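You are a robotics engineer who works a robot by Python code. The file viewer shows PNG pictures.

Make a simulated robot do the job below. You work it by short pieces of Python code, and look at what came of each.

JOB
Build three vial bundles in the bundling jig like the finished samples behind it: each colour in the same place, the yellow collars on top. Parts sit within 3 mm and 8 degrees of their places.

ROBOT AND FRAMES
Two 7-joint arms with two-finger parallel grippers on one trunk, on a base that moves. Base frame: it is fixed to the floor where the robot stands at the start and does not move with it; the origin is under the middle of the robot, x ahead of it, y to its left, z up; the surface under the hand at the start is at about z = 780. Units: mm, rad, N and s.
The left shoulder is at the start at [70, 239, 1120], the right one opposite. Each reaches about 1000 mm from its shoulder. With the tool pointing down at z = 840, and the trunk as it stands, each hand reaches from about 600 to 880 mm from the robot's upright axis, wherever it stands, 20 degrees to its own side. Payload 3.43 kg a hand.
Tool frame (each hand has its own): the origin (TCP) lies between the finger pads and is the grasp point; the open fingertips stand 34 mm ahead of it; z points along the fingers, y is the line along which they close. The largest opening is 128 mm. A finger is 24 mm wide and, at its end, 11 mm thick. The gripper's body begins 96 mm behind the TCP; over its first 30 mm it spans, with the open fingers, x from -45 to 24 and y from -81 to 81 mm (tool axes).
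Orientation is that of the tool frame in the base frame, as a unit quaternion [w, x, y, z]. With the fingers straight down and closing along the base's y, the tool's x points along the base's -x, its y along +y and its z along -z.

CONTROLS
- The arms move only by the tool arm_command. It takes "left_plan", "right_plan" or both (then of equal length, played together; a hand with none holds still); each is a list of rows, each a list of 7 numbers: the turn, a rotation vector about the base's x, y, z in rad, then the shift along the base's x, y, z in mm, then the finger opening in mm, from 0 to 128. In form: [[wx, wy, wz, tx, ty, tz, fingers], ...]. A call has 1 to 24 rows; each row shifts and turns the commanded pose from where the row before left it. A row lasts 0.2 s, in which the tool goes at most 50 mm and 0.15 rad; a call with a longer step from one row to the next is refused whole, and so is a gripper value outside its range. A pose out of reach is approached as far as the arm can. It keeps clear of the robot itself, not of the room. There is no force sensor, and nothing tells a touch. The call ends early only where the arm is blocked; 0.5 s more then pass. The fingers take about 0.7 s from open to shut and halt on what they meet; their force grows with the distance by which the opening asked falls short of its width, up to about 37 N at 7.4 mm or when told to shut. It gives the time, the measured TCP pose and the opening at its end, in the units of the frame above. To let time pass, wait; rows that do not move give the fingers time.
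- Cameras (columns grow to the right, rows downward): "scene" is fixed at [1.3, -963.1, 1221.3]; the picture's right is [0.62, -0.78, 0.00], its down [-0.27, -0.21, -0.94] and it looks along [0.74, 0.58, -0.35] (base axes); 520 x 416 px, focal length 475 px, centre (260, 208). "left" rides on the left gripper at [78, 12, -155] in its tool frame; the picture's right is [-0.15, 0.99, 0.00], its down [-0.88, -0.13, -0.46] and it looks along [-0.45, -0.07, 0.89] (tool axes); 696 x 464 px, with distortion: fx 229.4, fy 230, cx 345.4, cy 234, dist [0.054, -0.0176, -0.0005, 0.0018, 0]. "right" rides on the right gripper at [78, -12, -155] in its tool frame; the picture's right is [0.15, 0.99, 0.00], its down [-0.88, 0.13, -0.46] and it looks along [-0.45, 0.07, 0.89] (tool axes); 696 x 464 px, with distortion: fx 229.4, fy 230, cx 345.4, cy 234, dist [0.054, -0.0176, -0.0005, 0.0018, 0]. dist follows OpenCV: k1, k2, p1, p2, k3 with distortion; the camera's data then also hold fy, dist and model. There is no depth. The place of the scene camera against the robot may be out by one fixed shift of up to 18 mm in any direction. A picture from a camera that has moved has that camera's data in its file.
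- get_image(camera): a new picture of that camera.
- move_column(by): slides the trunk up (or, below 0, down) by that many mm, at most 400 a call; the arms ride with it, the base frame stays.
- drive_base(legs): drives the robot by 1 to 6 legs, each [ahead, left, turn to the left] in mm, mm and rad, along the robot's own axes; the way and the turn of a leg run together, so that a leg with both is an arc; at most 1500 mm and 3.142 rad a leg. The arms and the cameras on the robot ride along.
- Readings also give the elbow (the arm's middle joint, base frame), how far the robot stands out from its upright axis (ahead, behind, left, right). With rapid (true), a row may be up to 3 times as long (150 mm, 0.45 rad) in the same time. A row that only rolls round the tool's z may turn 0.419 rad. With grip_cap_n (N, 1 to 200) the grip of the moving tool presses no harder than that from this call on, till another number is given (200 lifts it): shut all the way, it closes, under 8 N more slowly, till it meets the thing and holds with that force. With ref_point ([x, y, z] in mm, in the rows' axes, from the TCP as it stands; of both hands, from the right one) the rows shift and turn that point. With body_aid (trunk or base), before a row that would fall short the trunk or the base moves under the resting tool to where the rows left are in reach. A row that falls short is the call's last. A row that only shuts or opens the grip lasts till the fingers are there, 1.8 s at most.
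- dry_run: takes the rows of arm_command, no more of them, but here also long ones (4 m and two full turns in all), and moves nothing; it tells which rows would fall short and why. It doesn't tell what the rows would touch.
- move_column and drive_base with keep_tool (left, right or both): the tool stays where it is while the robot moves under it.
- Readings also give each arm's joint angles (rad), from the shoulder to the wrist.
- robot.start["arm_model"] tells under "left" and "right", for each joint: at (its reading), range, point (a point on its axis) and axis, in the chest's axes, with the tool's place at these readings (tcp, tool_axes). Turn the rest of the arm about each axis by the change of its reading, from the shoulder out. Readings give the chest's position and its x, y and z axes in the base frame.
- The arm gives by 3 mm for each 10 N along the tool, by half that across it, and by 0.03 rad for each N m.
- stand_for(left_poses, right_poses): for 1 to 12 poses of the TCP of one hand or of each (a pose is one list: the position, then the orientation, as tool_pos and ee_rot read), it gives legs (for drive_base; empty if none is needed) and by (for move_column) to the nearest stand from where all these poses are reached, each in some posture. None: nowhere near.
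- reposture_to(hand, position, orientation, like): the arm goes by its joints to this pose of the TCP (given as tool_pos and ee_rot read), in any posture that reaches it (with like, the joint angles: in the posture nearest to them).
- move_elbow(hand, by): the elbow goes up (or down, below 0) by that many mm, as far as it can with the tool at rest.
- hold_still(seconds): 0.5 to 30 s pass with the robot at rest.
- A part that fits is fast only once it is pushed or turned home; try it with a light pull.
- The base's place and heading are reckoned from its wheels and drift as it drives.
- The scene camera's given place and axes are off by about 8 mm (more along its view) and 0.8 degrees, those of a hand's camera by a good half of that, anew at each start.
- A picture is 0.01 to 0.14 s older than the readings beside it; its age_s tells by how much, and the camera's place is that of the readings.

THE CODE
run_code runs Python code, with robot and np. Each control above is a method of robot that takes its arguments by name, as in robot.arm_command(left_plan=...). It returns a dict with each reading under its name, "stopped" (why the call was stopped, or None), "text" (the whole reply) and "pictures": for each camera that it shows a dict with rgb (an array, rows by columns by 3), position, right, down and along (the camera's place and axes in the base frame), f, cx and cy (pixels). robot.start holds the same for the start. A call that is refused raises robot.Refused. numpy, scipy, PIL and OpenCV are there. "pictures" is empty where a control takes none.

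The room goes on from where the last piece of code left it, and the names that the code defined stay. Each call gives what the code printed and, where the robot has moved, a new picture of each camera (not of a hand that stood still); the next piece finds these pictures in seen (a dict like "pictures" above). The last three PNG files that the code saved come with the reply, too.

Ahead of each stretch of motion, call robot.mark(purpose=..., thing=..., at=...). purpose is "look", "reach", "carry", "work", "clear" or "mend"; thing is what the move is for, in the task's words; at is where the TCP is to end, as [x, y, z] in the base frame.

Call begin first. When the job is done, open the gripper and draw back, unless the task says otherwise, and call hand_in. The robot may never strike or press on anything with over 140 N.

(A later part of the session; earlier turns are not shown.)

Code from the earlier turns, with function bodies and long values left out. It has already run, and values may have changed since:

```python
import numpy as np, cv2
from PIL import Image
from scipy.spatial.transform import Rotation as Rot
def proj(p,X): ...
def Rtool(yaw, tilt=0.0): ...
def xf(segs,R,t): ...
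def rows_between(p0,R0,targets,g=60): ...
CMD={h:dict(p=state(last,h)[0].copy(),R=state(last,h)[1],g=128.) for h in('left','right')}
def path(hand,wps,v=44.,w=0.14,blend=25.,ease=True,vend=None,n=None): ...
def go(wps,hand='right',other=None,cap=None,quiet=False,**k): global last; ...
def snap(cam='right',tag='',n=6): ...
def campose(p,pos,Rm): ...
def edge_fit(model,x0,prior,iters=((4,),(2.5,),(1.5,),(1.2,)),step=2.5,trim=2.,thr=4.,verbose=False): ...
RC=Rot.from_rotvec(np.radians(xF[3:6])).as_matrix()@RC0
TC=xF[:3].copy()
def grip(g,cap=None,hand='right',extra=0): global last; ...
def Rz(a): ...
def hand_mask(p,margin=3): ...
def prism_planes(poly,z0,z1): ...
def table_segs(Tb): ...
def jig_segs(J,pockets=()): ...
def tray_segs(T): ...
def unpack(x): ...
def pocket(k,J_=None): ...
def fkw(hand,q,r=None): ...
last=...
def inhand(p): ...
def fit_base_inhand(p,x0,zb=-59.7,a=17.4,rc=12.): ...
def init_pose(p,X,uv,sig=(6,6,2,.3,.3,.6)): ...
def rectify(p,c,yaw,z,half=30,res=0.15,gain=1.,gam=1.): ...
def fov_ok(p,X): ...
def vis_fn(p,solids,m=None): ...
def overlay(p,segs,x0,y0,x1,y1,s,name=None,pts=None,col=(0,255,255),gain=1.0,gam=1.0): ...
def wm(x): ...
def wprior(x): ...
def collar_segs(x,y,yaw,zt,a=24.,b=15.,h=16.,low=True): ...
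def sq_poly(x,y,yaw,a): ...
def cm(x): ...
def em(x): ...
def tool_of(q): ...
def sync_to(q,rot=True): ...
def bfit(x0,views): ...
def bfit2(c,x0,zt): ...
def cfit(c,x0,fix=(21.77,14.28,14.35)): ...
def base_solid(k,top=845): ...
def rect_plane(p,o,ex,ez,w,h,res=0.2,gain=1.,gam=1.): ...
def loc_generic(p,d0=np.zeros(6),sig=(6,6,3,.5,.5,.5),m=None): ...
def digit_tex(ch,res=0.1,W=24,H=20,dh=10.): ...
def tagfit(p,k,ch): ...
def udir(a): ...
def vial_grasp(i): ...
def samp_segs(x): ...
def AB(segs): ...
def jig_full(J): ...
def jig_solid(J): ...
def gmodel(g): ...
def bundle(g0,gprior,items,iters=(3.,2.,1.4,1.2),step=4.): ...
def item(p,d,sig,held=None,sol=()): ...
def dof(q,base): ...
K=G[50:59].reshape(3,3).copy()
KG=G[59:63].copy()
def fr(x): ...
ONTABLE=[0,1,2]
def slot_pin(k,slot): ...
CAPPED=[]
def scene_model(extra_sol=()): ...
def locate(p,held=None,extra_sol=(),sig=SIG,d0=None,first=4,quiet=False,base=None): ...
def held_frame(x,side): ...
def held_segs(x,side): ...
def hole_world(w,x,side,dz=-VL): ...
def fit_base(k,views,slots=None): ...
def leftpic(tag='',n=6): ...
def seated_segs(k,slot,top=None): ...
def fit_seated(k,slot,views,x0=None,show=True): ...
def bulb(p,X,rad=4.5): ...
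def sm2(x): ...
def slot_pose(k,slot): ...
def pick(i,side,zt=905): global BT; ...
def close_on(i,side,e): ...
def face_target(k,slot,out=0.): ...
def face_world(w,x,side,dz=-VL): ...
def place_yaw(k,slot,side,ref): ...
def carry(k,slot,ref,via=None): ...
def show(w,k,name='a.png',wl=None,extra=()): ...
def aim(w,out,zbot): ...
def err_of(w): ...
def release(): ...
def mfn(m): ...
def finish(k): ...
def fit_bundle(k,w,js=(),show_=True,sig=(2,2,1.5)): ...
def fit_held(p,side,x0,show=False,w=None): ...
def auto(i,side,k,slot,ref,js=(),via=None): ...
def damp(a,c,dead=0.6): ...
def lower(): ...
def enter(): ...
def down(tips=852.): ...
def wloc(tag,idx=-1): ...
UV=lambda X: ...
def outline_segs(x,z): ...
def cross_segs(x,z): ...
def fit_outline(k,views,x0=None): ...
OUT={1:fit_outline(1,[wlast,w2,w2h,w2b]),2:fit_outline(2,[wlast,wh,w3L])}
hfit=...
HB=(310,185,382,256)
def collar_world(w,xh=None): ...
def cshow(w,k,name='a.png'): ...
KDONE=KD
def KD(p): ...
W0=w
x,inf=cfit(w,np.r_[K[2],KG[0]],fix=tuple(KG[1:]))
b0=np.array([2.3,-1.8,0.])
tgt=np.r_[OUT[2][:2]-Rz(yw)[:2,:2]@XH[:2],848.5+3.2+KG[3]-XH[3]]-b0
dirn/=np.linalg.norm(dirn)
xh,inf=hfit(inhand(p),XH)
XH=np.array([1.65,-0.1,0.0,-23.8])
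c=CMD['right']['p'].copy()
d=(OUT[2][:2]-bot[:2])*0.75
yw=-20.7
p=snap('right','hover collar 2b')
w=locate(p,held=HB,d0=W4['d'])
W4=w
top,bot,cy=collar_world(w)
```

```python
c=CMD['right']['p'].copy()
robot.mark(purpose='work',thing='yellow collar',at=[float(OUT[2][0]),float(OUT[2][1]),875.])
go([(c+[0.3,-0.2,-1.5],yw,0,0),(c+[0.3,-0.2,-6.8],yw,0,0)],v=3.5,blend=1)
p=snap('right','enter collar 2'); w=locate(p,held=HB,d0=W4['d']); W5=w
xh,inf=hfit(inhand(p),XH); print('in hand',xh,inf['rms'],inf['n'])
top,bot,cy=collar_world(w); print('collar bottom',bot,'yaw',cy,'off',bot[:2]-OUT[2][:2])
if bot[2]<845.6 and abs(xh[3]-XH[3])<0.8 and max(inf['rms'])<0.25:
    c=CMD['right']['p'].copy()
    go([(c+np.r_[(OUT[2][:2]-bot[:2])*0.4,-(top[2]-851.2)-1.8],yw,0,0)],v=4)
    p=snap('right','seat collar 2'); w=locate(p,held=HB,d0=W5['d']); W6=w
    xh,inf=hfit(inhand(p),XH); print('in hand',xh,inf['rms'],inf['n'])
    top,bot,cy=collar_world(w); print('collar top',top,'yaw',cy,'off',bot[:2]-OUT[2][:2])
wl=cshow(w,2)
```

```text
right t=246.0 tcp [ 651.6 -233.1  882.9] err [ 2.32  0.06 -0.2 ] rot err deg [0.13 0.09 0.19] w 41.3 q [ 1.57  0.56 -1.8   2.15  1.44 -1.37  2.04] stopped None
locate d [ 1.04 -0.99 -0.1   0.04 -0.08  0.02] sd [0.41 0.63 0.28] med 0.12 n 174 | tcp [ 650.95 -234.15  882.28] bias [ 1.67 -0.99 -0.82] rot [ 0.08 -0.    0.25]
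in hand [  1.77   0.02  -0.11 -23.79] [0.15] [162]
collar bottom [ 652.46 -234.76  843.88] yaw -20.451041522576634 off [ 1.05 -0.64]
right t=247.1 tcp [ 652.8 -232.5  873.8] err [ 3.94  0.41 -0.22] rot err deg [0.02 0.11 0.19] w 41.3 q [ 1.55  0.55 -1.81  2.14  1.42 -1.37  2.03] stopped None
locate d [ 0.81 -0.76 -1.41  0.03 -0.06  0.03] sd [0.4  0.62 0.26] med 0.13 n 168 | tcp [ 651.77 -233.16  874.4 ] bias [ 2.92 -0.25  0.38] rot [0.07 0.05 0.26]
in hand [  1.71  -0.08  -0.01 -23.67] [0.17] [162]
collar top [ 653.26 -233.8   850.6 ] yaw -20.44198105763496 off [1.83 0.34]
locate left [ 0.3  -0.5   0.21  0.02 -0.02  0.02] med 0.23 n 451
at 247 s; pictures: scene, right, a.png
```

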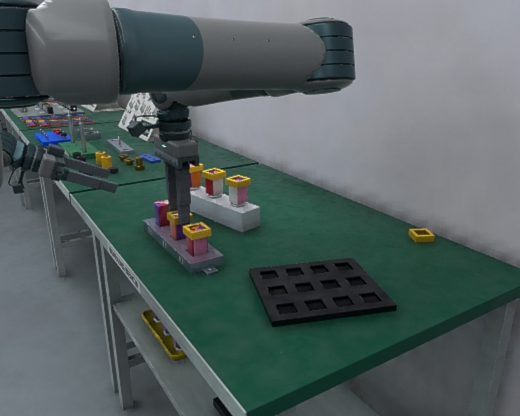

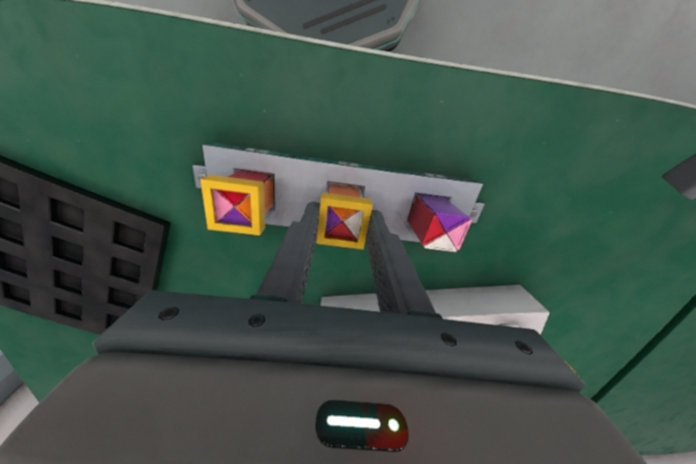

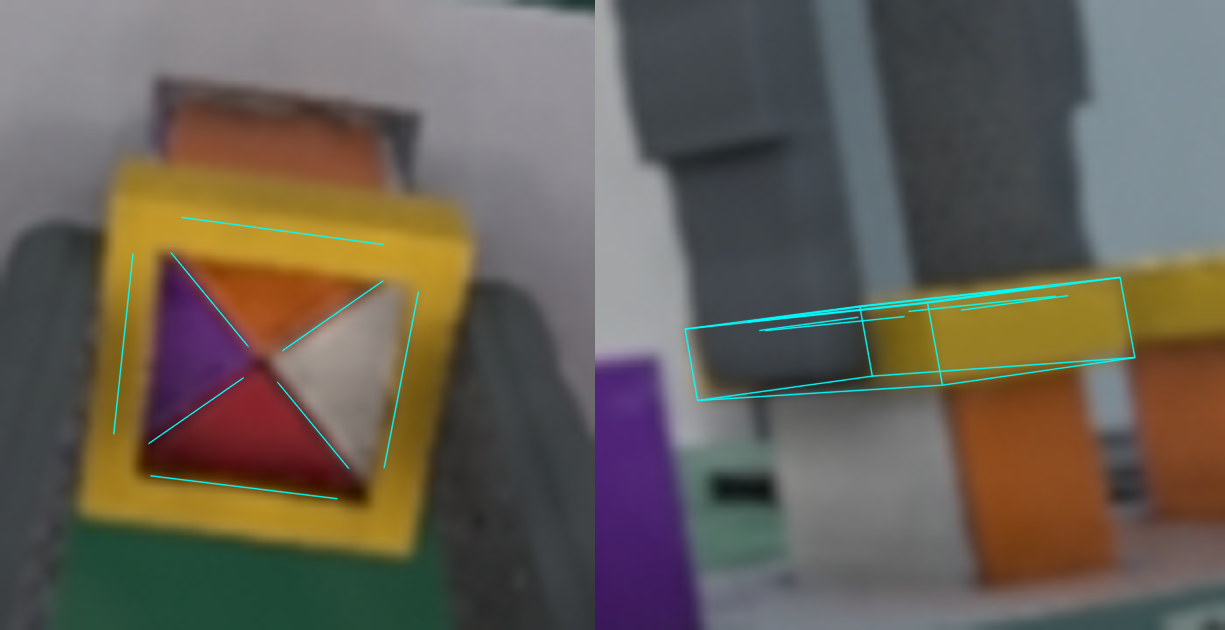

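```python
c=CMD['right']['p'].copy()
go([(c+[-1.2,0.0,1.2],yw,0,0)],v=3)
p=snap('right','centre collar 2'); w=locate(p,held=HB,d0=W6['d']); W7=w
xh,inf=hfit(inhand(p),XH); print('in hand',xh,inf['rms'],inf['n'])
top,bot,cy=collar_world(w,xh); print('collar top',top,'yaw',cy,'off',bot[:2]-OUT[2][:2],'vs pocket',bot[:2]-pocket(2)[:2])
wl=cshow(w,2)
```

```text
right t=247.6 tcp [ 652.3 -232.8  873.8] err [ 4.64  0.11 -1.42] rot err deg [0.25 0.07 0.19] w 41.3 q [ 1.55  0.56 -1.81  2.14  1.42 -1.37  2.04] stopped None
locate d [ 0.43 -0.42 -1.03  0.   -0.03  0.08] sd [0.39 0.61 0.26] med 0.12 n 168 | tcp [ 651.31 -233.4   874.3 ] bias [ 3.65 -0.49 -0.92] rot [0.22 0.01 0.25]
in hand [  1.81  -0.12   0.04 -23.9 ] [0.17] [162]
collar top [ 652.95 -234.05  850.4 ] yaw -20.40658475748056 off [1.54 0.12] vs pocket [ 2.16 -1.19]
locate left [ 0.34 -0.52  0.08  0.02 -0.01  0.02] med 0.23 n 459
at 248 s; pictures: scene, a.png
```

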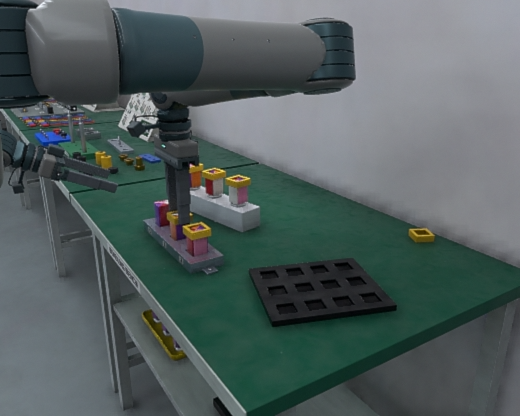

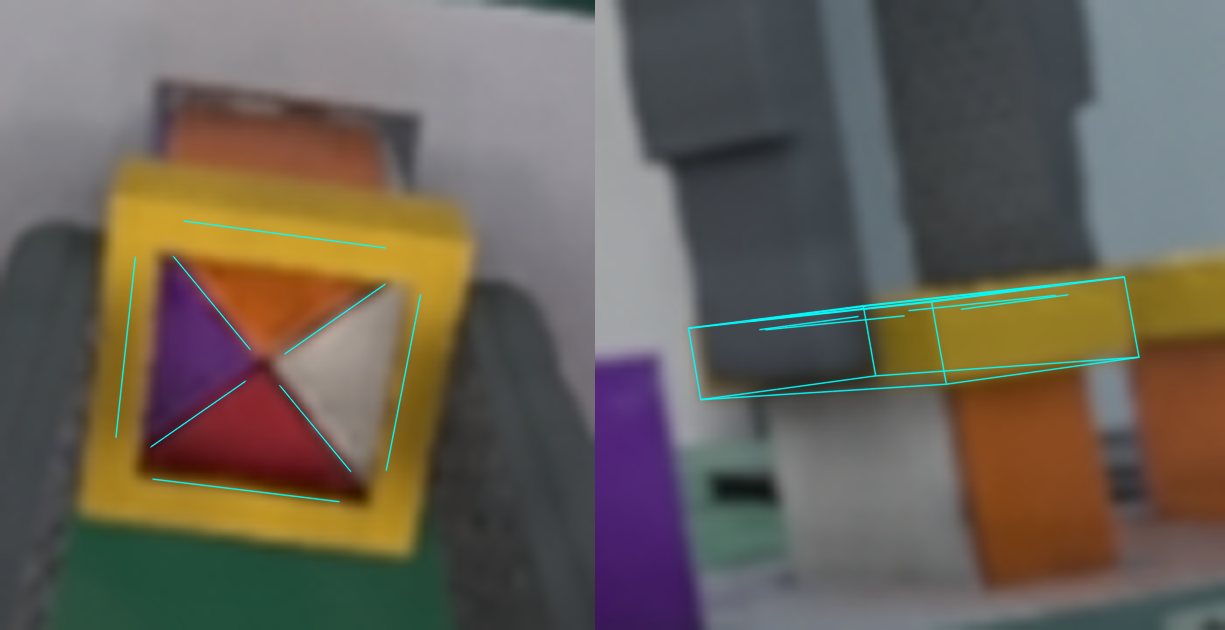

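```python
c=CMD['right']['p'].copy()
go([(c+[-0.9,0.2,0.9],yw,0,0)],v=3)
p=snap('right','centre collar 2'); w=locate(p,held=HB,d0=W7['d']); W7=w
xh,inf=hfit(inhand(p),XH); print('in hand',xh,inf['rms'],inf['n'])
top,bot,cy=collar_world(w,xh); print('collar top',top,'yaw',cy,'off',bot[:2]-OUT[2][:2],'vs pocket',bot[:2]-pocket(2)[:2])
wl=cshow(w,2)
```

```text
right t=248.2 tcp [ 649.4 -231.9  876.6] err [2.64 0.81 0.48] rot err deg [0.13 0.09 0.19] w 41.3 q [ 1.55  0.56 -1.81  2.15  1.42 -1.37  2.04] stopped None
locate d [ 0.76 -0.48 -0.63  0.08 -0.12  0.03] sd [0.4  0.62 0.27] med 0.12 n 168 | tcp [ 649.69 -233.82  875.25] bias [ 2.93 -1.11 -0.87] rot [ 0.13 -0.01  0.25]
in hand [  1.77  -0.17  -0.04 -23.89] [0.19] [162]
collar top [ 651.29 -234.54  851.36] yaw -20.48668785849926 off [-0.13 -0.38] vs pocket [ 0.5 -1.7]
locate left [ 0.39 -0.64  0.22  0.02 -0.02  0.03] med 0.24 n 444
at 248 s; pictures: scene, a.png
```

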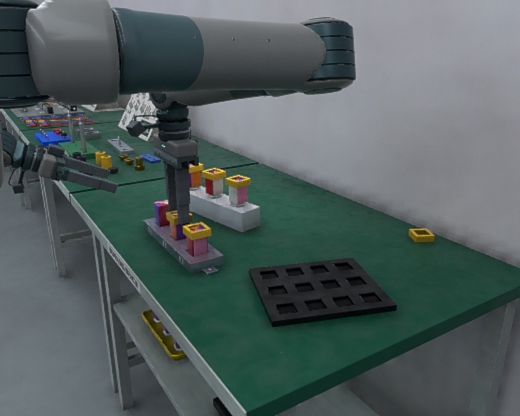

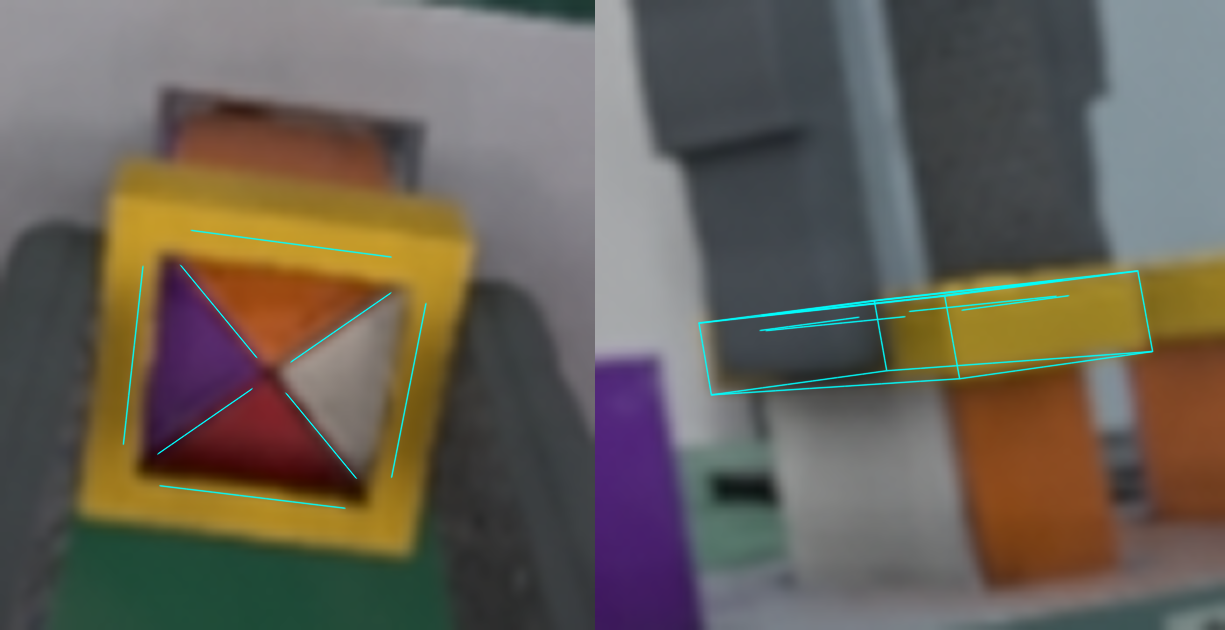

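```python
c=CMD['right']['p'].copy()
robot.mark(purpose='clear',thing='yellow collar',at=[float(c[0]),float(c[1]),912.])
grip(56)
CAPPED.append(2)
p=snap('right','released collar 2'); w=locate(p,d0=W7['d'],held=HB)
x2,inf=cfit(w,np.r_[OUT[2][:3],851.2],fix=tuple(KG[1:])); print(x2,inf['rms'],inf['n'],inf['sd']); KDONE[2]=x2
x3,inf=cfit(w,KDONE[3],fix=tuple(KG[1:])); print(x3,inf['rms'],inf['n'],inf['sd'])
overlay(w,collar_segs(*x2,*KG[1:]),295,160,400,260,8,'a.png');
TL=30.
def tcp_for(xy,zbot,yaw,tl=TL,fwd=5.,up=8.7):
    tip=np.r_[np.array(xy)+fwd*udir(yaw),zbot+up]
    return tip-34*Rtool(yaw,tl)[:,2]
G1=tcp_for(K[1][:2],777.5,K[1][2]); print('grasp tcp',G1)
b0=np.array([6.,-3.,-2.])
ax=Rtool(K[1][2],TL)[:,2]
H1=G1+np.r_[-8*udir(K[1][2]),24]-b0
wps=[(c+[0,0,38],yw,0,60),(H1+np.r_[-45*udir(K[1][2]),45],K[1][2],TL,62),(H1,K[1][2],TL,62)]
rows,_=path('right',wps+[(G1-b0,K[1][2],TL,62)]); print(len(rows)); print(robot.dry_run(right_plan=rows)['text'])
P1=tcp_for(OUT[1][:2],836.5,OUT[1][2])
rows=rows_between(c,CMD['right']['R'],[(P1+[0,0,40],Rtool(OUT[1][2],TL)),(P1,Rtool(OUT[1][2],TL))]); print(robot.dry_run(right_plan=rows)['text'])
# hand extents toward the wall at the grasp
R_=Rtool(K[1][2],TL); un=udir(-19.88)
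pts=[[x_,y_,z_] for x_ in(-45,24) for y_ in(-81,81) for z_ in(-96,-126)]+[[x_,y_,34] for x_ in(-12,12) for y_ in(-42,42)]+[[x_,y_,0] for x_ in(-12,12) for y_ in(-51,51)]
print('max u',max((G1+R_@np.array(q))[:2]@un for q in pts), [round((G1+R_@np.array(q))[:2]@un) for q in pts])
```

```text
right t=248.8 tcp [ 649.5 -231.8  876.9] err [2.74 0.91 0.78] rot err deg [0.02 0.11 0.19] w 56.4 q [ 1.55  0.56 -1.81  2.15  1.42 -1.37  2.04] stopped None
locate d [ 0.56 -0.52 -0.41  0.08 -0.13  0.03] sd [0.41 0.63 0.27] med 0.13 n 159 | tcp [ 649.5  -233.64  875.8 ] bias [ 2.74 -0.94 -0.33] rot [0.09 0.06 0.26]
[ 651.31 -234.51  -20.32  850.39] [0.19] [170] [0.13 0.06 0.17 0.31]
[ 620.1  -318.94  -19.9   851.08] [0.16] [171] [0.08 0.16 0.17 0.27]
grasp tcp [1008.38 -629.79  815.64]
16
every row is in reach
every row is in reach
max u 1205.7604755544512 [1118, 1105, 1191, 1177, 1065, 1051, 1137, 1124, 1168, 1206, 1150, 1187, 1149, 1195, 1130, 1176]
at 249 s; pictures: scene, right, a.png
```

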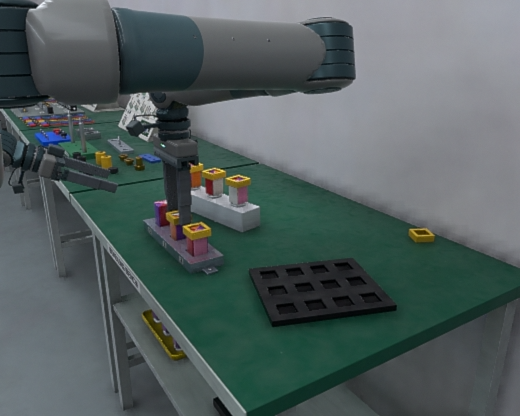

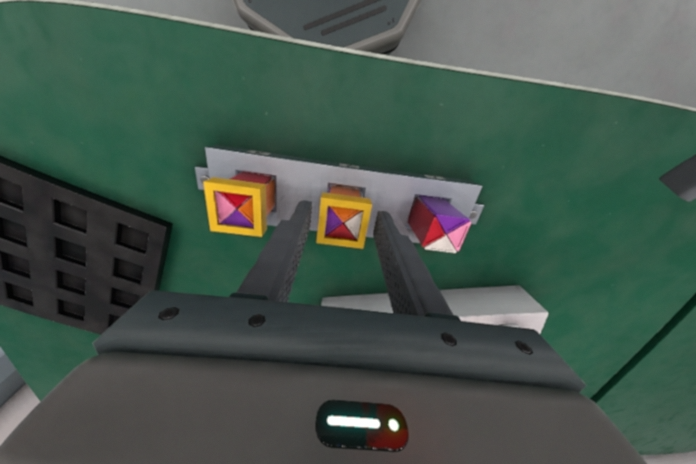

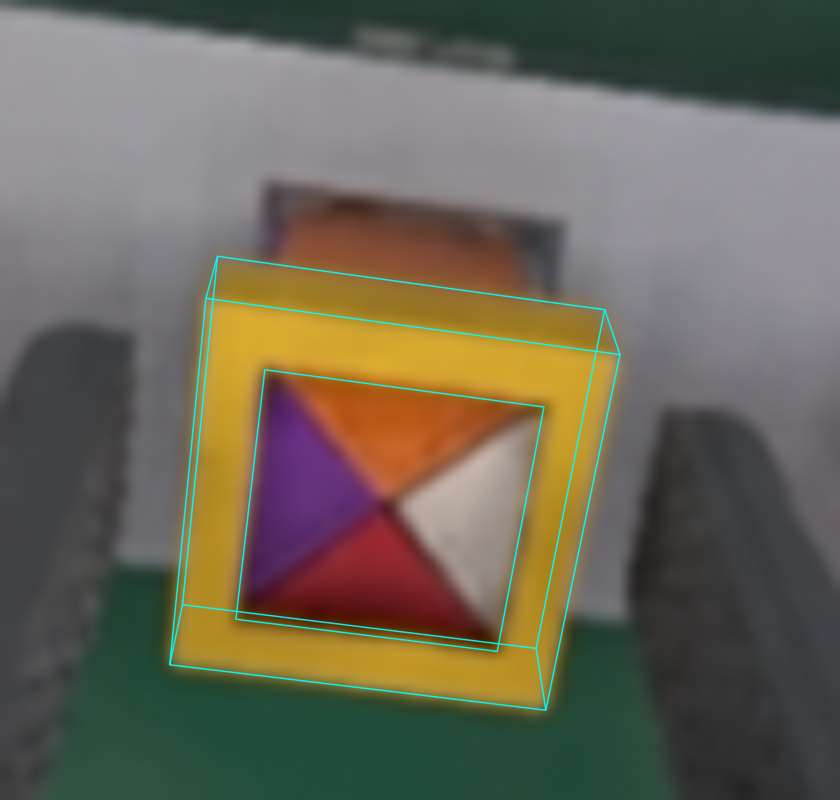

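```python
robot.mark(purpose='reach',thing='yellow collar',at=[float(v) for v in G1])
go(wps)
p=snap('right','over collar 1'); w=locate(p,d0=[4,-3,-1,0,0,0],first=6); W0=w
x,inf=cfit(w,np.r_[K[1],KG[0]],fix=tuple(KG[1:])); print(x,inf['rms'],inf['n'],inf['sd'])
u=proj(w,np.r_[K[1][:2],790]).astype(int)
overlay(w,collar_segs(*x,*KG[1:]),u[0]-70,u[1]-60,u[0]+70,u[1]+60,6,'a.png');
print(last['text'])
```

```text
right t=253.3 tcp [1001.5 -623.6  839.8] err [ 4.63 -2.62 -1.84] rot err deg [-0.25  0.1   0.22] w 61.4 q [ 1.49  0.73 -1.89  1.08  1.13 -1.08  1.45] stopped None
locate d [ 3.54 -1.38 -0.53  0.02 -0.03 -0.01] sd [0.61 0.62 0.63] med 0.12 n 93 | tcp [1003.39 -623.26  838.76] bias [ 6.52 -2.28 -2.88] rot [-0.26  0.03  0.28]
[1016.22 -638.09  -46.39  792.64] [0.1] [172] [0.21 0.2  0.17 0.26]
time: 253.3
left_tool_pos: [682.4, 95.7, 868.7]
left_ee_rot: [0.527, 0.201, 0.815, -0.131]
left_gripper_width: 128.2
left_joint angles: [0.084, 0.972, -0.56, 2.325, -2.857, 0.635, -2.527]
left_elbow: [245.8, 430.3, 947.3]
right_tool_pos: [1001.5, -623.6, 839.8]
right_ee_rot: [0.238, 0.379, 0.888, -0.104]
right_gripper_width: 61.4
right_joint angles: [1.487, 0.735, -1.892, 1.082, 1.131, -1.082, 1.454]
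right_elbow: [614.9, -634.7, 1160.7]
right joints allow a turn about the tool's z of: [1.571, -4.538]
trunk travel left (down, up): [-680.0, 260.0]
robot x, y, heading: [167.0, -159.0, 0.073]
stands out: [844.0, 299.0, 669.0, 582.0]
chest position: [173.4, -161.2, 1200.5]
chest axes: [[0.9972, 0.074, -0.0035], [-0.074, 0.9973, 0.0], [0.0035, 0.0002, 1.0]]
at 253 s; pictures: scene, right, a.png
```

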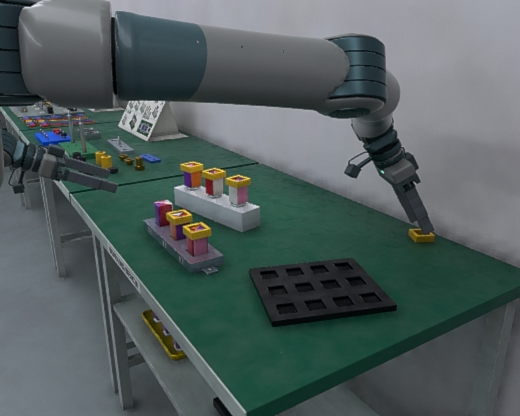

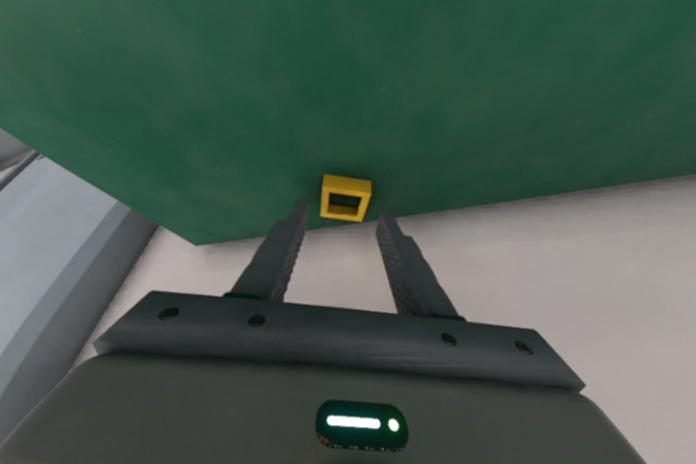

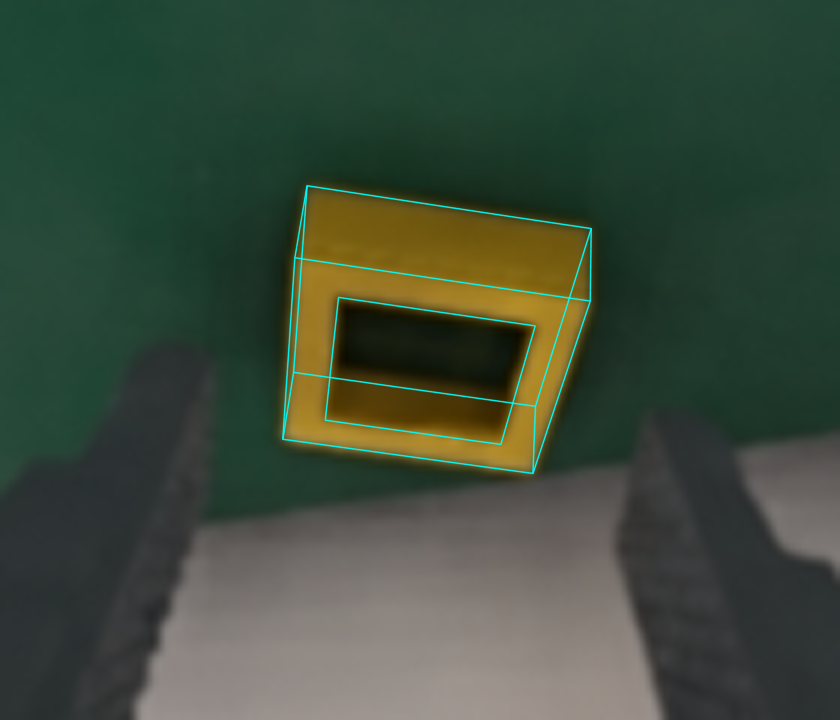

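```python
G1=tcp_for(K[1][:2],777.5,K[1][2])
tgt=G1-np.array([6.3,-2.2,-2.3])
go([(tgt,K[1][2]-0.2,TL,54)])
p=snap('right','at collar 1'); w=locate(p,d0=W0['d']); W1=w
x,inf=cfit(w,np.r_[K[1],KG[0]],fix=tuple(KG[1:])); print(x,inf['rms'])
dv=w['tw']-G1; print('off',Rz(-K[1][2])@dv)
def hmodel(x):
    R_=Rot.from_euler('ZYX',[x[3],x[4],x[5]],degrees=True).as_matrix()
    return R_,np.array(x[:3])
def level_cam(p,tl=TL):
    # camera in a frame at the TCP that is level when the tool leans by tl
    A=Rtool(0,tl); return campose(p,A@TC,A@RC)
def hfit2(h,x0):
    m=hand_mask(h,1); x0=np.array(x0,float)
    def f(x):
        R_,t_=hmodel(x)
        sol=[prism_planes(sq_poly(x[0],x[1],x[3],KG[1]-.6),x[2]-KG[3]+1,x[2]-1.2)]
        v=vis_fn(h,sol); mm=mfn(m)
        return [(h,xf(collar_segs(0,0,0,0,*KG[1:]),R_,t_),lambda uv,X: v(uv,X)&mm(uv,X))]
    return edge_fit(f,x0,lambda x:np.r_[(x[4:]-0)/2.,(x[:3]-x0[:3])/2.],iters=((3,),(2.,),(1.5,),(1.2,)),step=1.5,trim=2,thr=4)
if abs(dv[2])<1.6 and np.linalg.norm(dv[:2])<2.5:
    grip(0,cap=20)
    ONTABLE.remove(1)
    p=snap('right','grip collar 1'); W2=p
    h=level_cam(p)
    e=Rz(-K[1][2])@(np.r_[K[1][:2],792.1]-w['tw']); print('expected',e)
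    xh,inf=hfit2(h,np.r_[e[0],0,e[2],0,0,0]); print(xh,inf['rms'],inf['n'],inf['sd'])
    overlay(h,xf(collar_segs(0,0,0,0,*KG[1:]),*hmodel(xh)),295,160,400,260,8,'a.png')
```

```text
right t=254.3 tcp [1005.4 -629.4  816.2] err [ 3.32 -1.81 -1.74] rot err deg [-0.25  0.1   0.42] w 54.5 q [ 1.44  0.71 -1.88  1.    1.13 -1.04  1.42] stopped None
locate d [ 3.73 -1.85 -0.    0.01 -0.03  0.01] sd [0.55 0.6  0.58] med 0.15 n 87 | tcp [1008.56 -629.92  814.35] bias [ 6.48 -2.34 -3.59] rot [-0.23  0.13  0.51]
[1016.3  -638.15  -46.47  792.5 ] [0.11]
off [ 0.22  0.04 -1.29]
right t=255.3 tcp [1005.  -629.5  816.2] err [ 2.92 -1.91 -1.74] rot err deg [-0.15  0.06  0.45] w 41.3 q [ 1.44  0.71 -1.88  1.    1.13 -1.04  1.43] stopped None
expected [ 11.78  -0.04 -22.25]
[ 12.06  -0.24 -21.66  -0.81  -0.24  -0.95] [0.17] [157] [0.36 0.07 0.29 0.38 0.22 0.42]
at 255 s; pictures: scene, right, a.png
```

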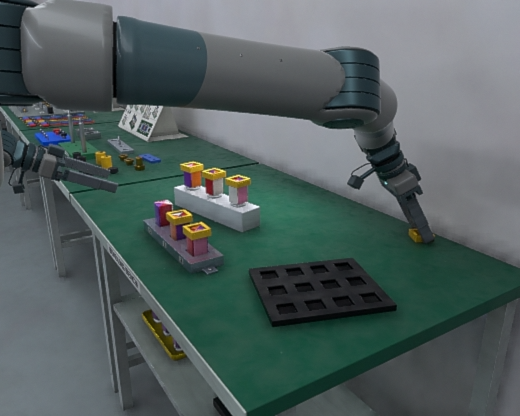

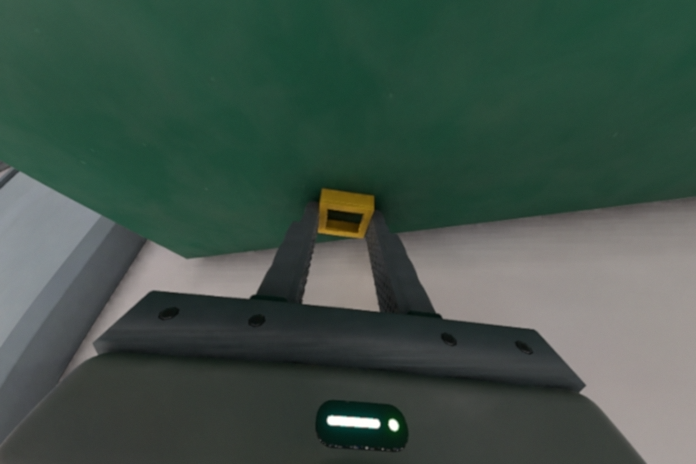

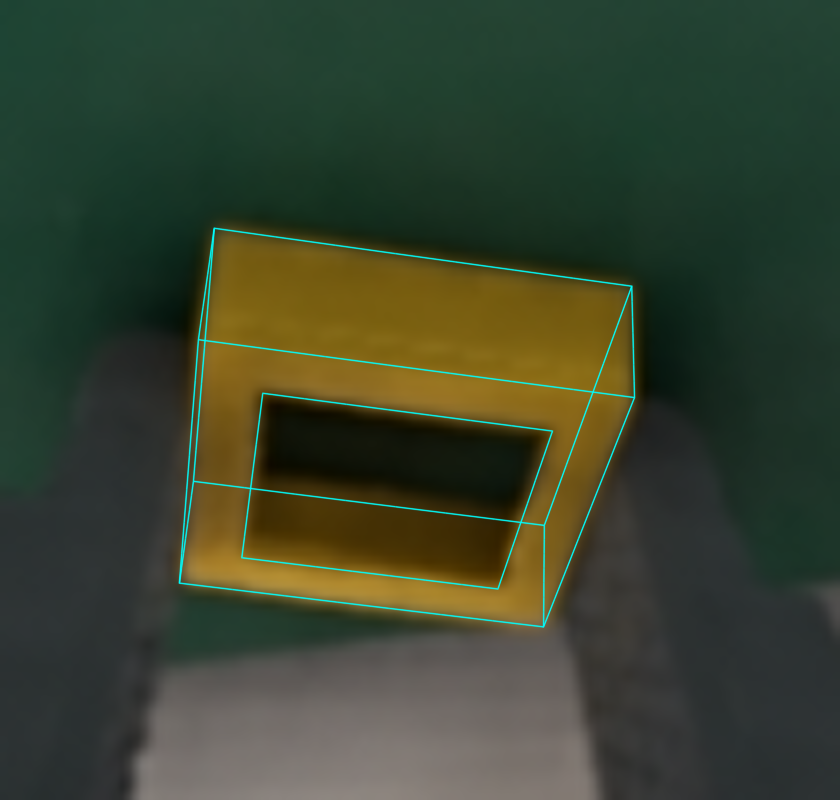

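```python
XL=np.array([11.95,-0.15,-21.9])
c=CMD['right']['p'].copy()
b0=np.array([1.2,-0.5,-0.3])
yw=-21.9
tgt=np.r_[OUT[1][:2]-Rz(yw)[:2,:2]@XL[:2],848.2+4.3+KG[3]-XL[2]]-b0
robot.mark(purpose='carry',thing='yellow collar',at=[float(tgt[0]),float(tgt[1]),873.])
wps=[(c+np.r_[-12*udir(K[1][2]),40],None,TL,0),(np.array([775,-390,932.]),None,TL,0),(np.r_[tgt[:2]+[1,-3],918],yw,TL,0),(tgt,yw,TL,0)]
rows,_=path('right',wps); print(len(rows)); print(robot.dry_run(right_plan=rows)['text'])
go(wps)
HB2=(310,180,384,248)
p=snap('right','hover collar 1'); w=locate(p,held=HB2,first=5); W4=w
xh,inf=hfit2(level_cam(p),np.r_[XL,0,0,0]); print(xh,inf['rms'],inf['n'])
def collar_world2(w,xl=None):
    xl=XL if xl is None else xl
    M=w['Rw']@Rtool(0,TL).T
    return w['tw']+M@xl[:3], w['tw']+M@(xl[:3]-[0,0,KG[3]]), np.degrees(np.arctan2(M[1,0],M[0,0])), M
top,bot,cy,M=collar_world2(w); print('collar bottom',bot,'yaw',cy,'off',bot[:2]-OUT[1][:2],'up',M[:,2])
def cshow2(w,k,name='a.png'):
    M=w['Rw']@Rtool(0,TL).T
    cs=xf(collar_segs(XL[0],XL[1],0,XL[2],*KG[1:]),M,w['tw'])
    o=OUT[k]
    vs=[(np.r_[q,800],np.r_[q,o[5]]) for q in [o[:2]+Rz(o[2])[:2,:2]@[-o[3],s_*15.5] for s_ in(-1,1)]]
    a=overlay(w,cross_segs(o,o[5])+outline_segs(o,o[5])+vs,305,150,390,240,7)
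    wl=leftpic(); wl=locate(wl|{'cam':'left'},base=wl,sig=(1,1,1,.1,.1,.1),first=2.5)
    c_=proj(wl,np.r_[o[:2],850]).astype(int); x0,y0=max(c_[0]-45,0),c_[1]-45
    b=overlay(wl,cs+outline_segs(o,o[5]),x0,y0,x0+90,y0+90,7)[::-1,::-1]
    Image.fromarray(np.hstack([a,b])).save(name); return wl
wl=cshow2(w,1)
```

```text
18
every row is in reach
right t=259.5 tcp [ 671.2 -143.8  888.3] err [ 1.68 -1.51 -1.  ] rot err deg [0.25 0.13 0.61] w 41.3 q [ 1.54  0.17 -1.86  2.14  1.04 -1.74  2.45] stopped None
locate d [-1.91  0.04 -0.11  0.17 -0.09  0.08] sd [0.22 0.39 0.36] med 0.17 n 318 | tcp [ 669.97 -143.55  887.6 ] bias [ 0.46 -1.26 -1.7 ] rot [0.39 0.04 0.51]
[ 12.23  -0.16 -21.92  -0.57  -0.26  -0.31] [0.11] [153]
collar bottom [ 681.02 -147.8   851.06] yaw -21.39286303271255 off [-0.73 -0.41] up [ 0.   -0.01  1.  ]
locate left [ 0.25 -0.51  0.24  0.01 -0.02  0.02] med 0.24 n 462
at 260 s; pictures: scene, right, a.png
```

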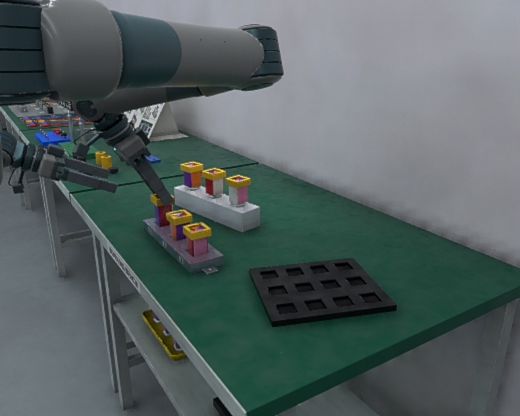

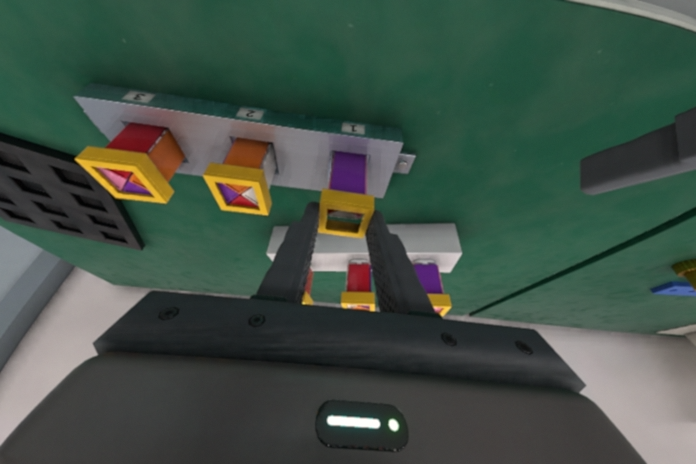

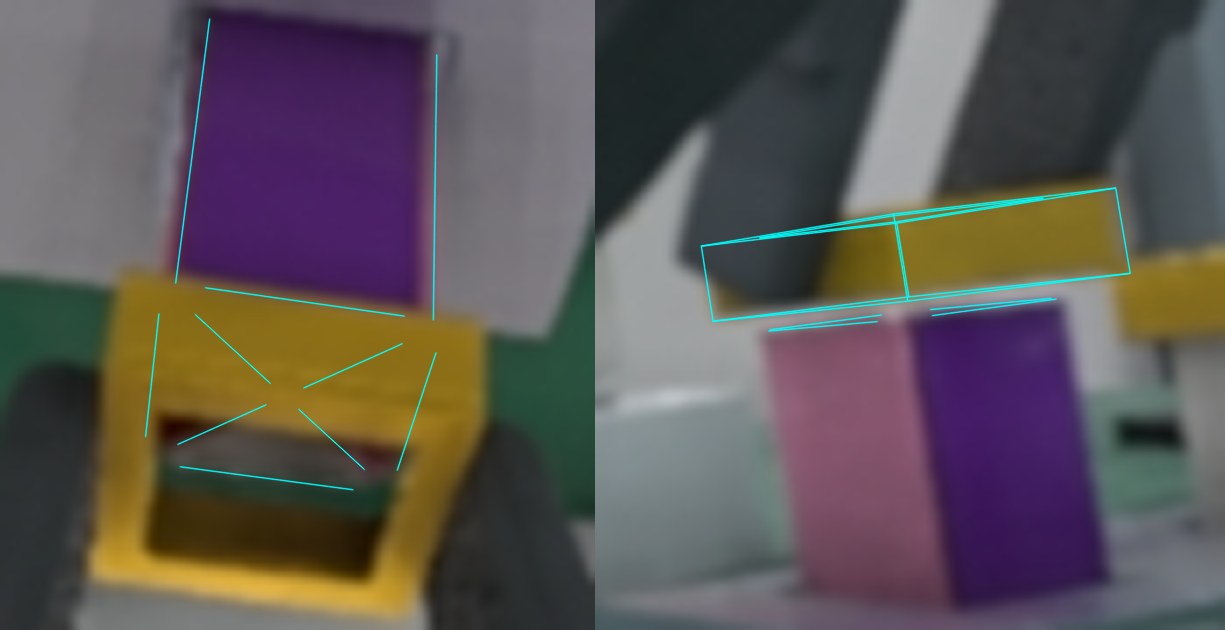

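```python
XL=np.array([12.1,-0.15,-21.85])
c=CMD['right']['p'].copy()
robot.mark(purpose='work',thing='yellow collar',at=[float(c[0]),float(c[1]),873.])
go([(c+[0.3,0.2,-1.5],yw,TL,0),(c+[0.3,0.2,-7.3],yw,TL,0)],v=3.5,blend=1)
p=snap('right','enter collar 1'); w=locate(p,held=HB2,d0=W4['d']); W5=w
xh,inf=hfit2(level_cam(p),np.r_[XL,0,0,0]); print(xh,inf['rms'],inf['n'])
top,bot,cy,M=collar_world2(w); print('collar bottom',bot,'yaw',cy,'off',bot[:2]-OUT[1][:2],'up',M[:,2])
wl=cshow2(w,1)
```

```text
right t=261.3 tcp [ 670.3 -143.3  882.4] err [ 0.48 -1.21  0.4 ] rot err deg [-0.24 -0.03  0.48] w 41.3 q [ 1.52  0.17 -1.87  2.13  1.03 -1.75  2.45] stopped None
locate d [-0.48  0.25 -0.23  0.18 -0.1   0.03] sd [0.22 0.38 0.34] med 0.15 n 298 | tcp [ 669.81 -143.13  880.92] bias [-0.01 -1.03 -1.08] rot [-0.04 -0.13  0.52]
[ 12.34  -0.12 -21.98  -0.84  -0.28  -0.72] [0.13] [156]
collar bottom [ 681.1 -147.7  844.5] yaw -21.37684659083357 off [-0.65 -0.31] up [-0.  0.  1.]
locate left [ 0.25 -0.45  0.17  0.02 -0.02  0.03] med 0.25 n 455
at 261 s; pictures: scene, right, a.png
```

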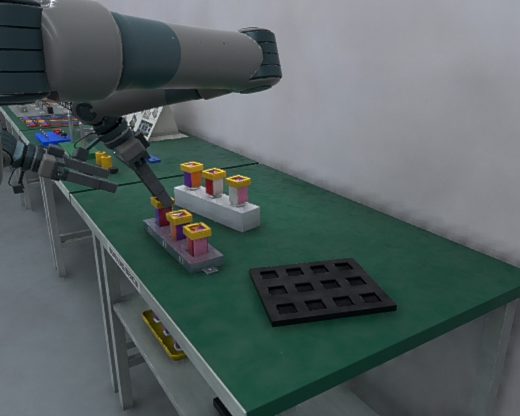

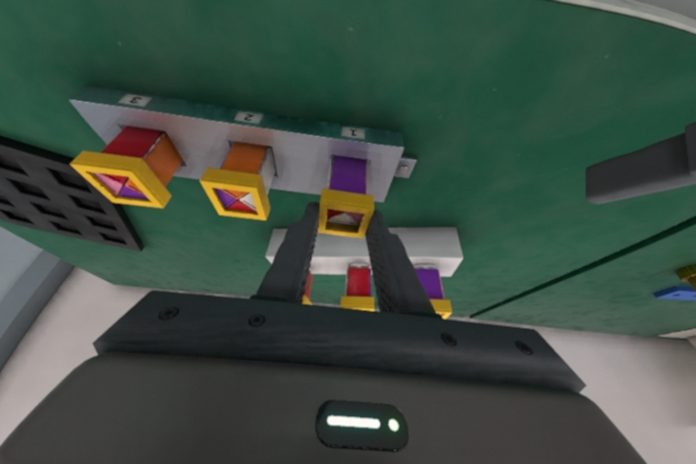

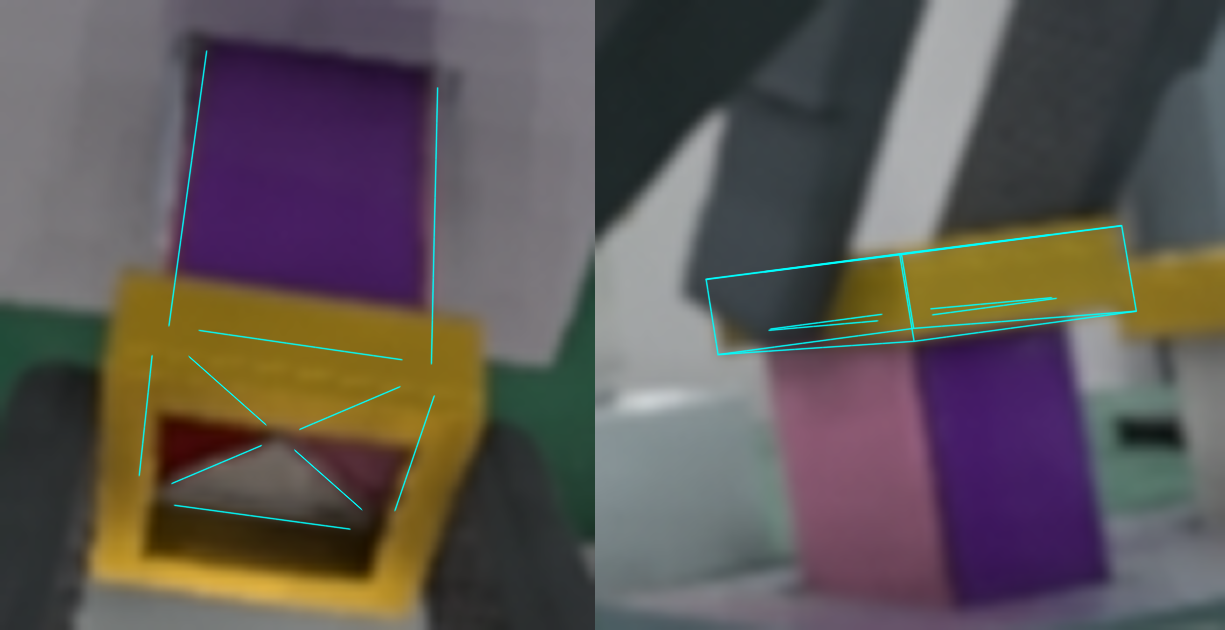

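```python
c=CMD['right']['p'].copy()
go([(c+[0.1,0.1,-10.0],yw,TL,0)],v=4)
p=snap('right','seat collar 1'); w=locate(p,held=HB2,d0=W5['d']); W6=w
xh,inf=hfit2(level_cam(p),np.r_[XL,0,0,0]); print(xh,inf['rms'],inf['n'])
top,bot,cy,M=collar_world2(w); print('collar top',top,'yaw',cy,'off',bot[:2]-OUT[1][:2],'vs pocket',bot[:2]-pocket(1)[:2],'up',M[:,2])
wl=cshow2(w,1)
```

```text
right t=262.3 tcp [ 672.6 -144.3  873.2] err [ 2.68 -2.31  1.2 ] rot err deg [-0.34 -0.13  0.35] w 41.3 q [ 1.51  0.17 -1.88  2.12  1.01 -1.74  2.45] stopped None
locate d [-1.52  0.11 -0.6   0.15 -0.07  0.11] sd [0.21 0.37 0.34] med 0.16 n 292 | tcp [ 670.75 -143.64  872.6 ] bias [ 0.83 -1.64  0.6 ] rot [-0.07 -0.18  0.52]
[ 11.78  -0.04 -21.53  -0.64  -0.25  -0.39] [0.13] [156]
collar top [ 682.03 -148.22  850.79] yaw -21.382690819868976 off [ 0.33 -0.84] vs pocket [ 0.68 -0.06] up [-0.  0.  1.]
locate left [ 0.17 -0.46  0.22  0.02  0.    0.03] med 0.25 n 451
at 262 s; pictures: scene, right, a.png
```

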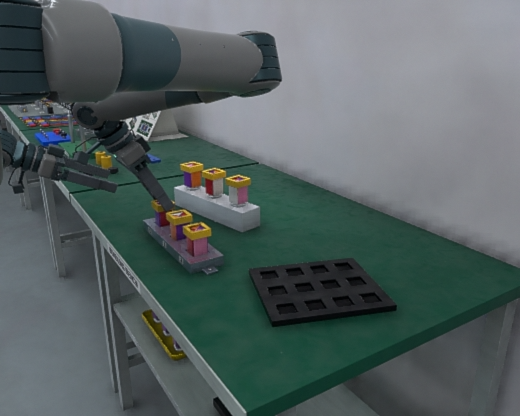

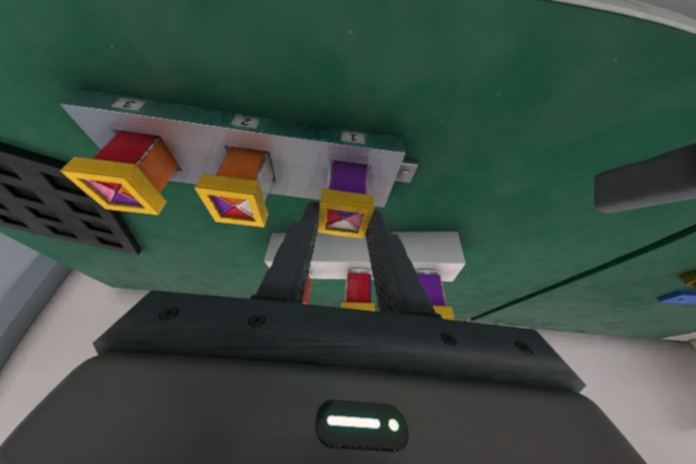

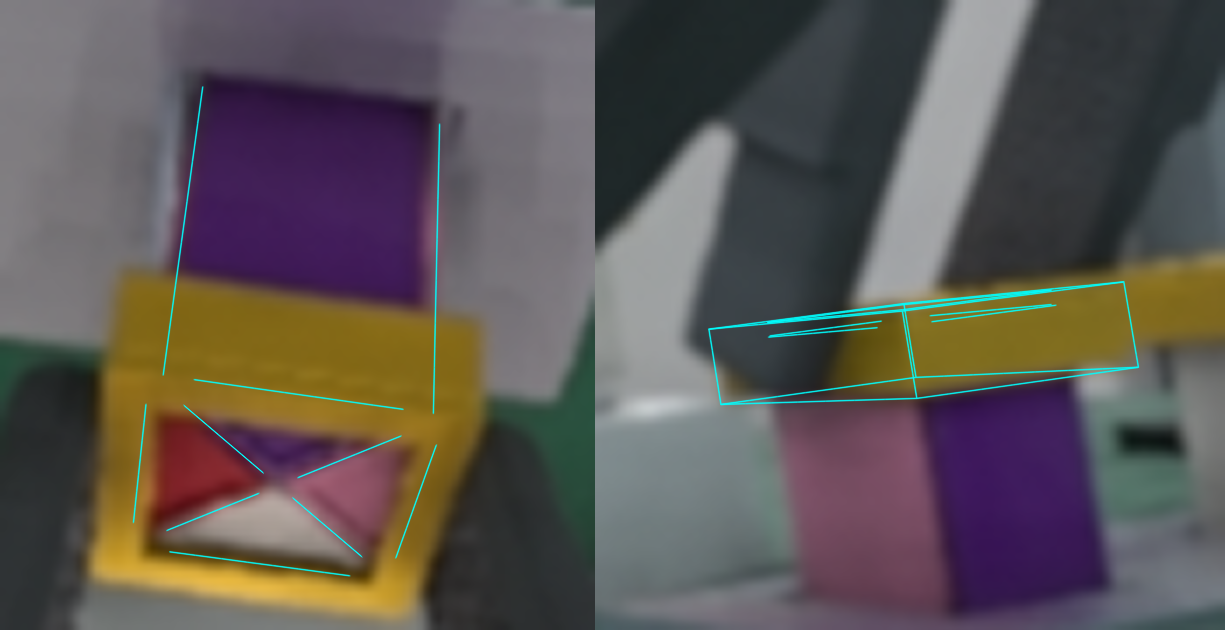

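```python
c=CMD['right']['p'].copy()
end=np.array([625.,-190.,1000.])
robot.mark(purpose='clear',thing='yellow collar',at=[float(v) for v in end])
go([(c+[0,0,1.0],yw,TL,58)],n=3)
CAPPED.append(1)
c=CMD['right']['p'].copy()
wps=[(c+np.r_[-14*udir(yw),42],yw,TL,62),(end,-20,20,80)]
rows,_=path('right',wps); dr=robot.dry_run(right_plan=rows); print(dr['text'])
if 'every row is in reach' in dr['text']:
    go(wps)
p=snap('right','final',10); w=locate(p,first=5); WF=w
for k in (1,2,3):
    x0=np.r_[OUT[k][:3],851]
    xk,inf=cfit(w,x0,fix=tuple(KG[1:])); print(k,xk,inf['rms'],inf['n'],'vs pocket',xk[:2]-pocket(k)[:2],'vs bundle',xk[:2]-OUT[k][:2])
Image.fromarray(cv2.resize(p['rgb'][60:330,170:530],None,fx=3.5,fy=3.5,interpolation=cv2.INTER_CUBIC)[::-1,::-1]).save('a.png')
s=snap('scene','final',10); Image.fromarray(cv2.resize(s['rgb'][145:290,125:285],None,fx=6,fy=6,interpolation=cv2.INTER_CUBIC)).save('b.png')
l=snap('left','final',10); Image.fromarray(cv2.resize(l['rgb'][::-1,::-1][180:320,340:696],None,fx=4,fy=4,interpolation=cv2.INTER_CUBIC)).save('c.png')
```

```text
right t=263.0 tcp [ 672.6 -144.1  873.3] err [ 2.68 -2.11  0.3 ] rot err deg [-0.27 -0.03  0.59] w 58.6 q [ 1.51  0.16 -1.88  2.12  1.01 -1.74  2.45] stopped None
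every row is in reach
right t=265.0 tcp [ 626.6 -190.  1001.5] err [1.6 0.  1.5] rot err deg [-0.   -0.09  0.72] w 80.2 q [ 1.72  0.34 -1.64  2.33  1.42 -1.72  2.39] stopped None
locate d [ 0.72  1.45  0.1   0.16 -0.05 -0.02] sd [0.47 0.66 0.46] med 0.20 n 552 | tcp [ 626.37 -190.17 1001.26] bias [ 1.37 -0.17  1.26] rot [-0.12 -0.09  0.53]
1 [ 680.58 -147.87  -21.56  853.18] [0.14] [174] vs pocket [-0.82  0.31] vs bundle [-1.17 -0.48]
2 [ 650.97 -233.97  -20.15  851.42] [0.12] [191] vs pocket [ 0.18 -1.16] vs bundle [-0.45  0.15]
3 [ 619.76 -318.05  -19.93  852.14] [0.14] [184] vs pocket [-0.42 -0.61] vs bundle [-0.11  0.44]
at 265 s; pictures: scene, right, a.png, b.png, c.png
```

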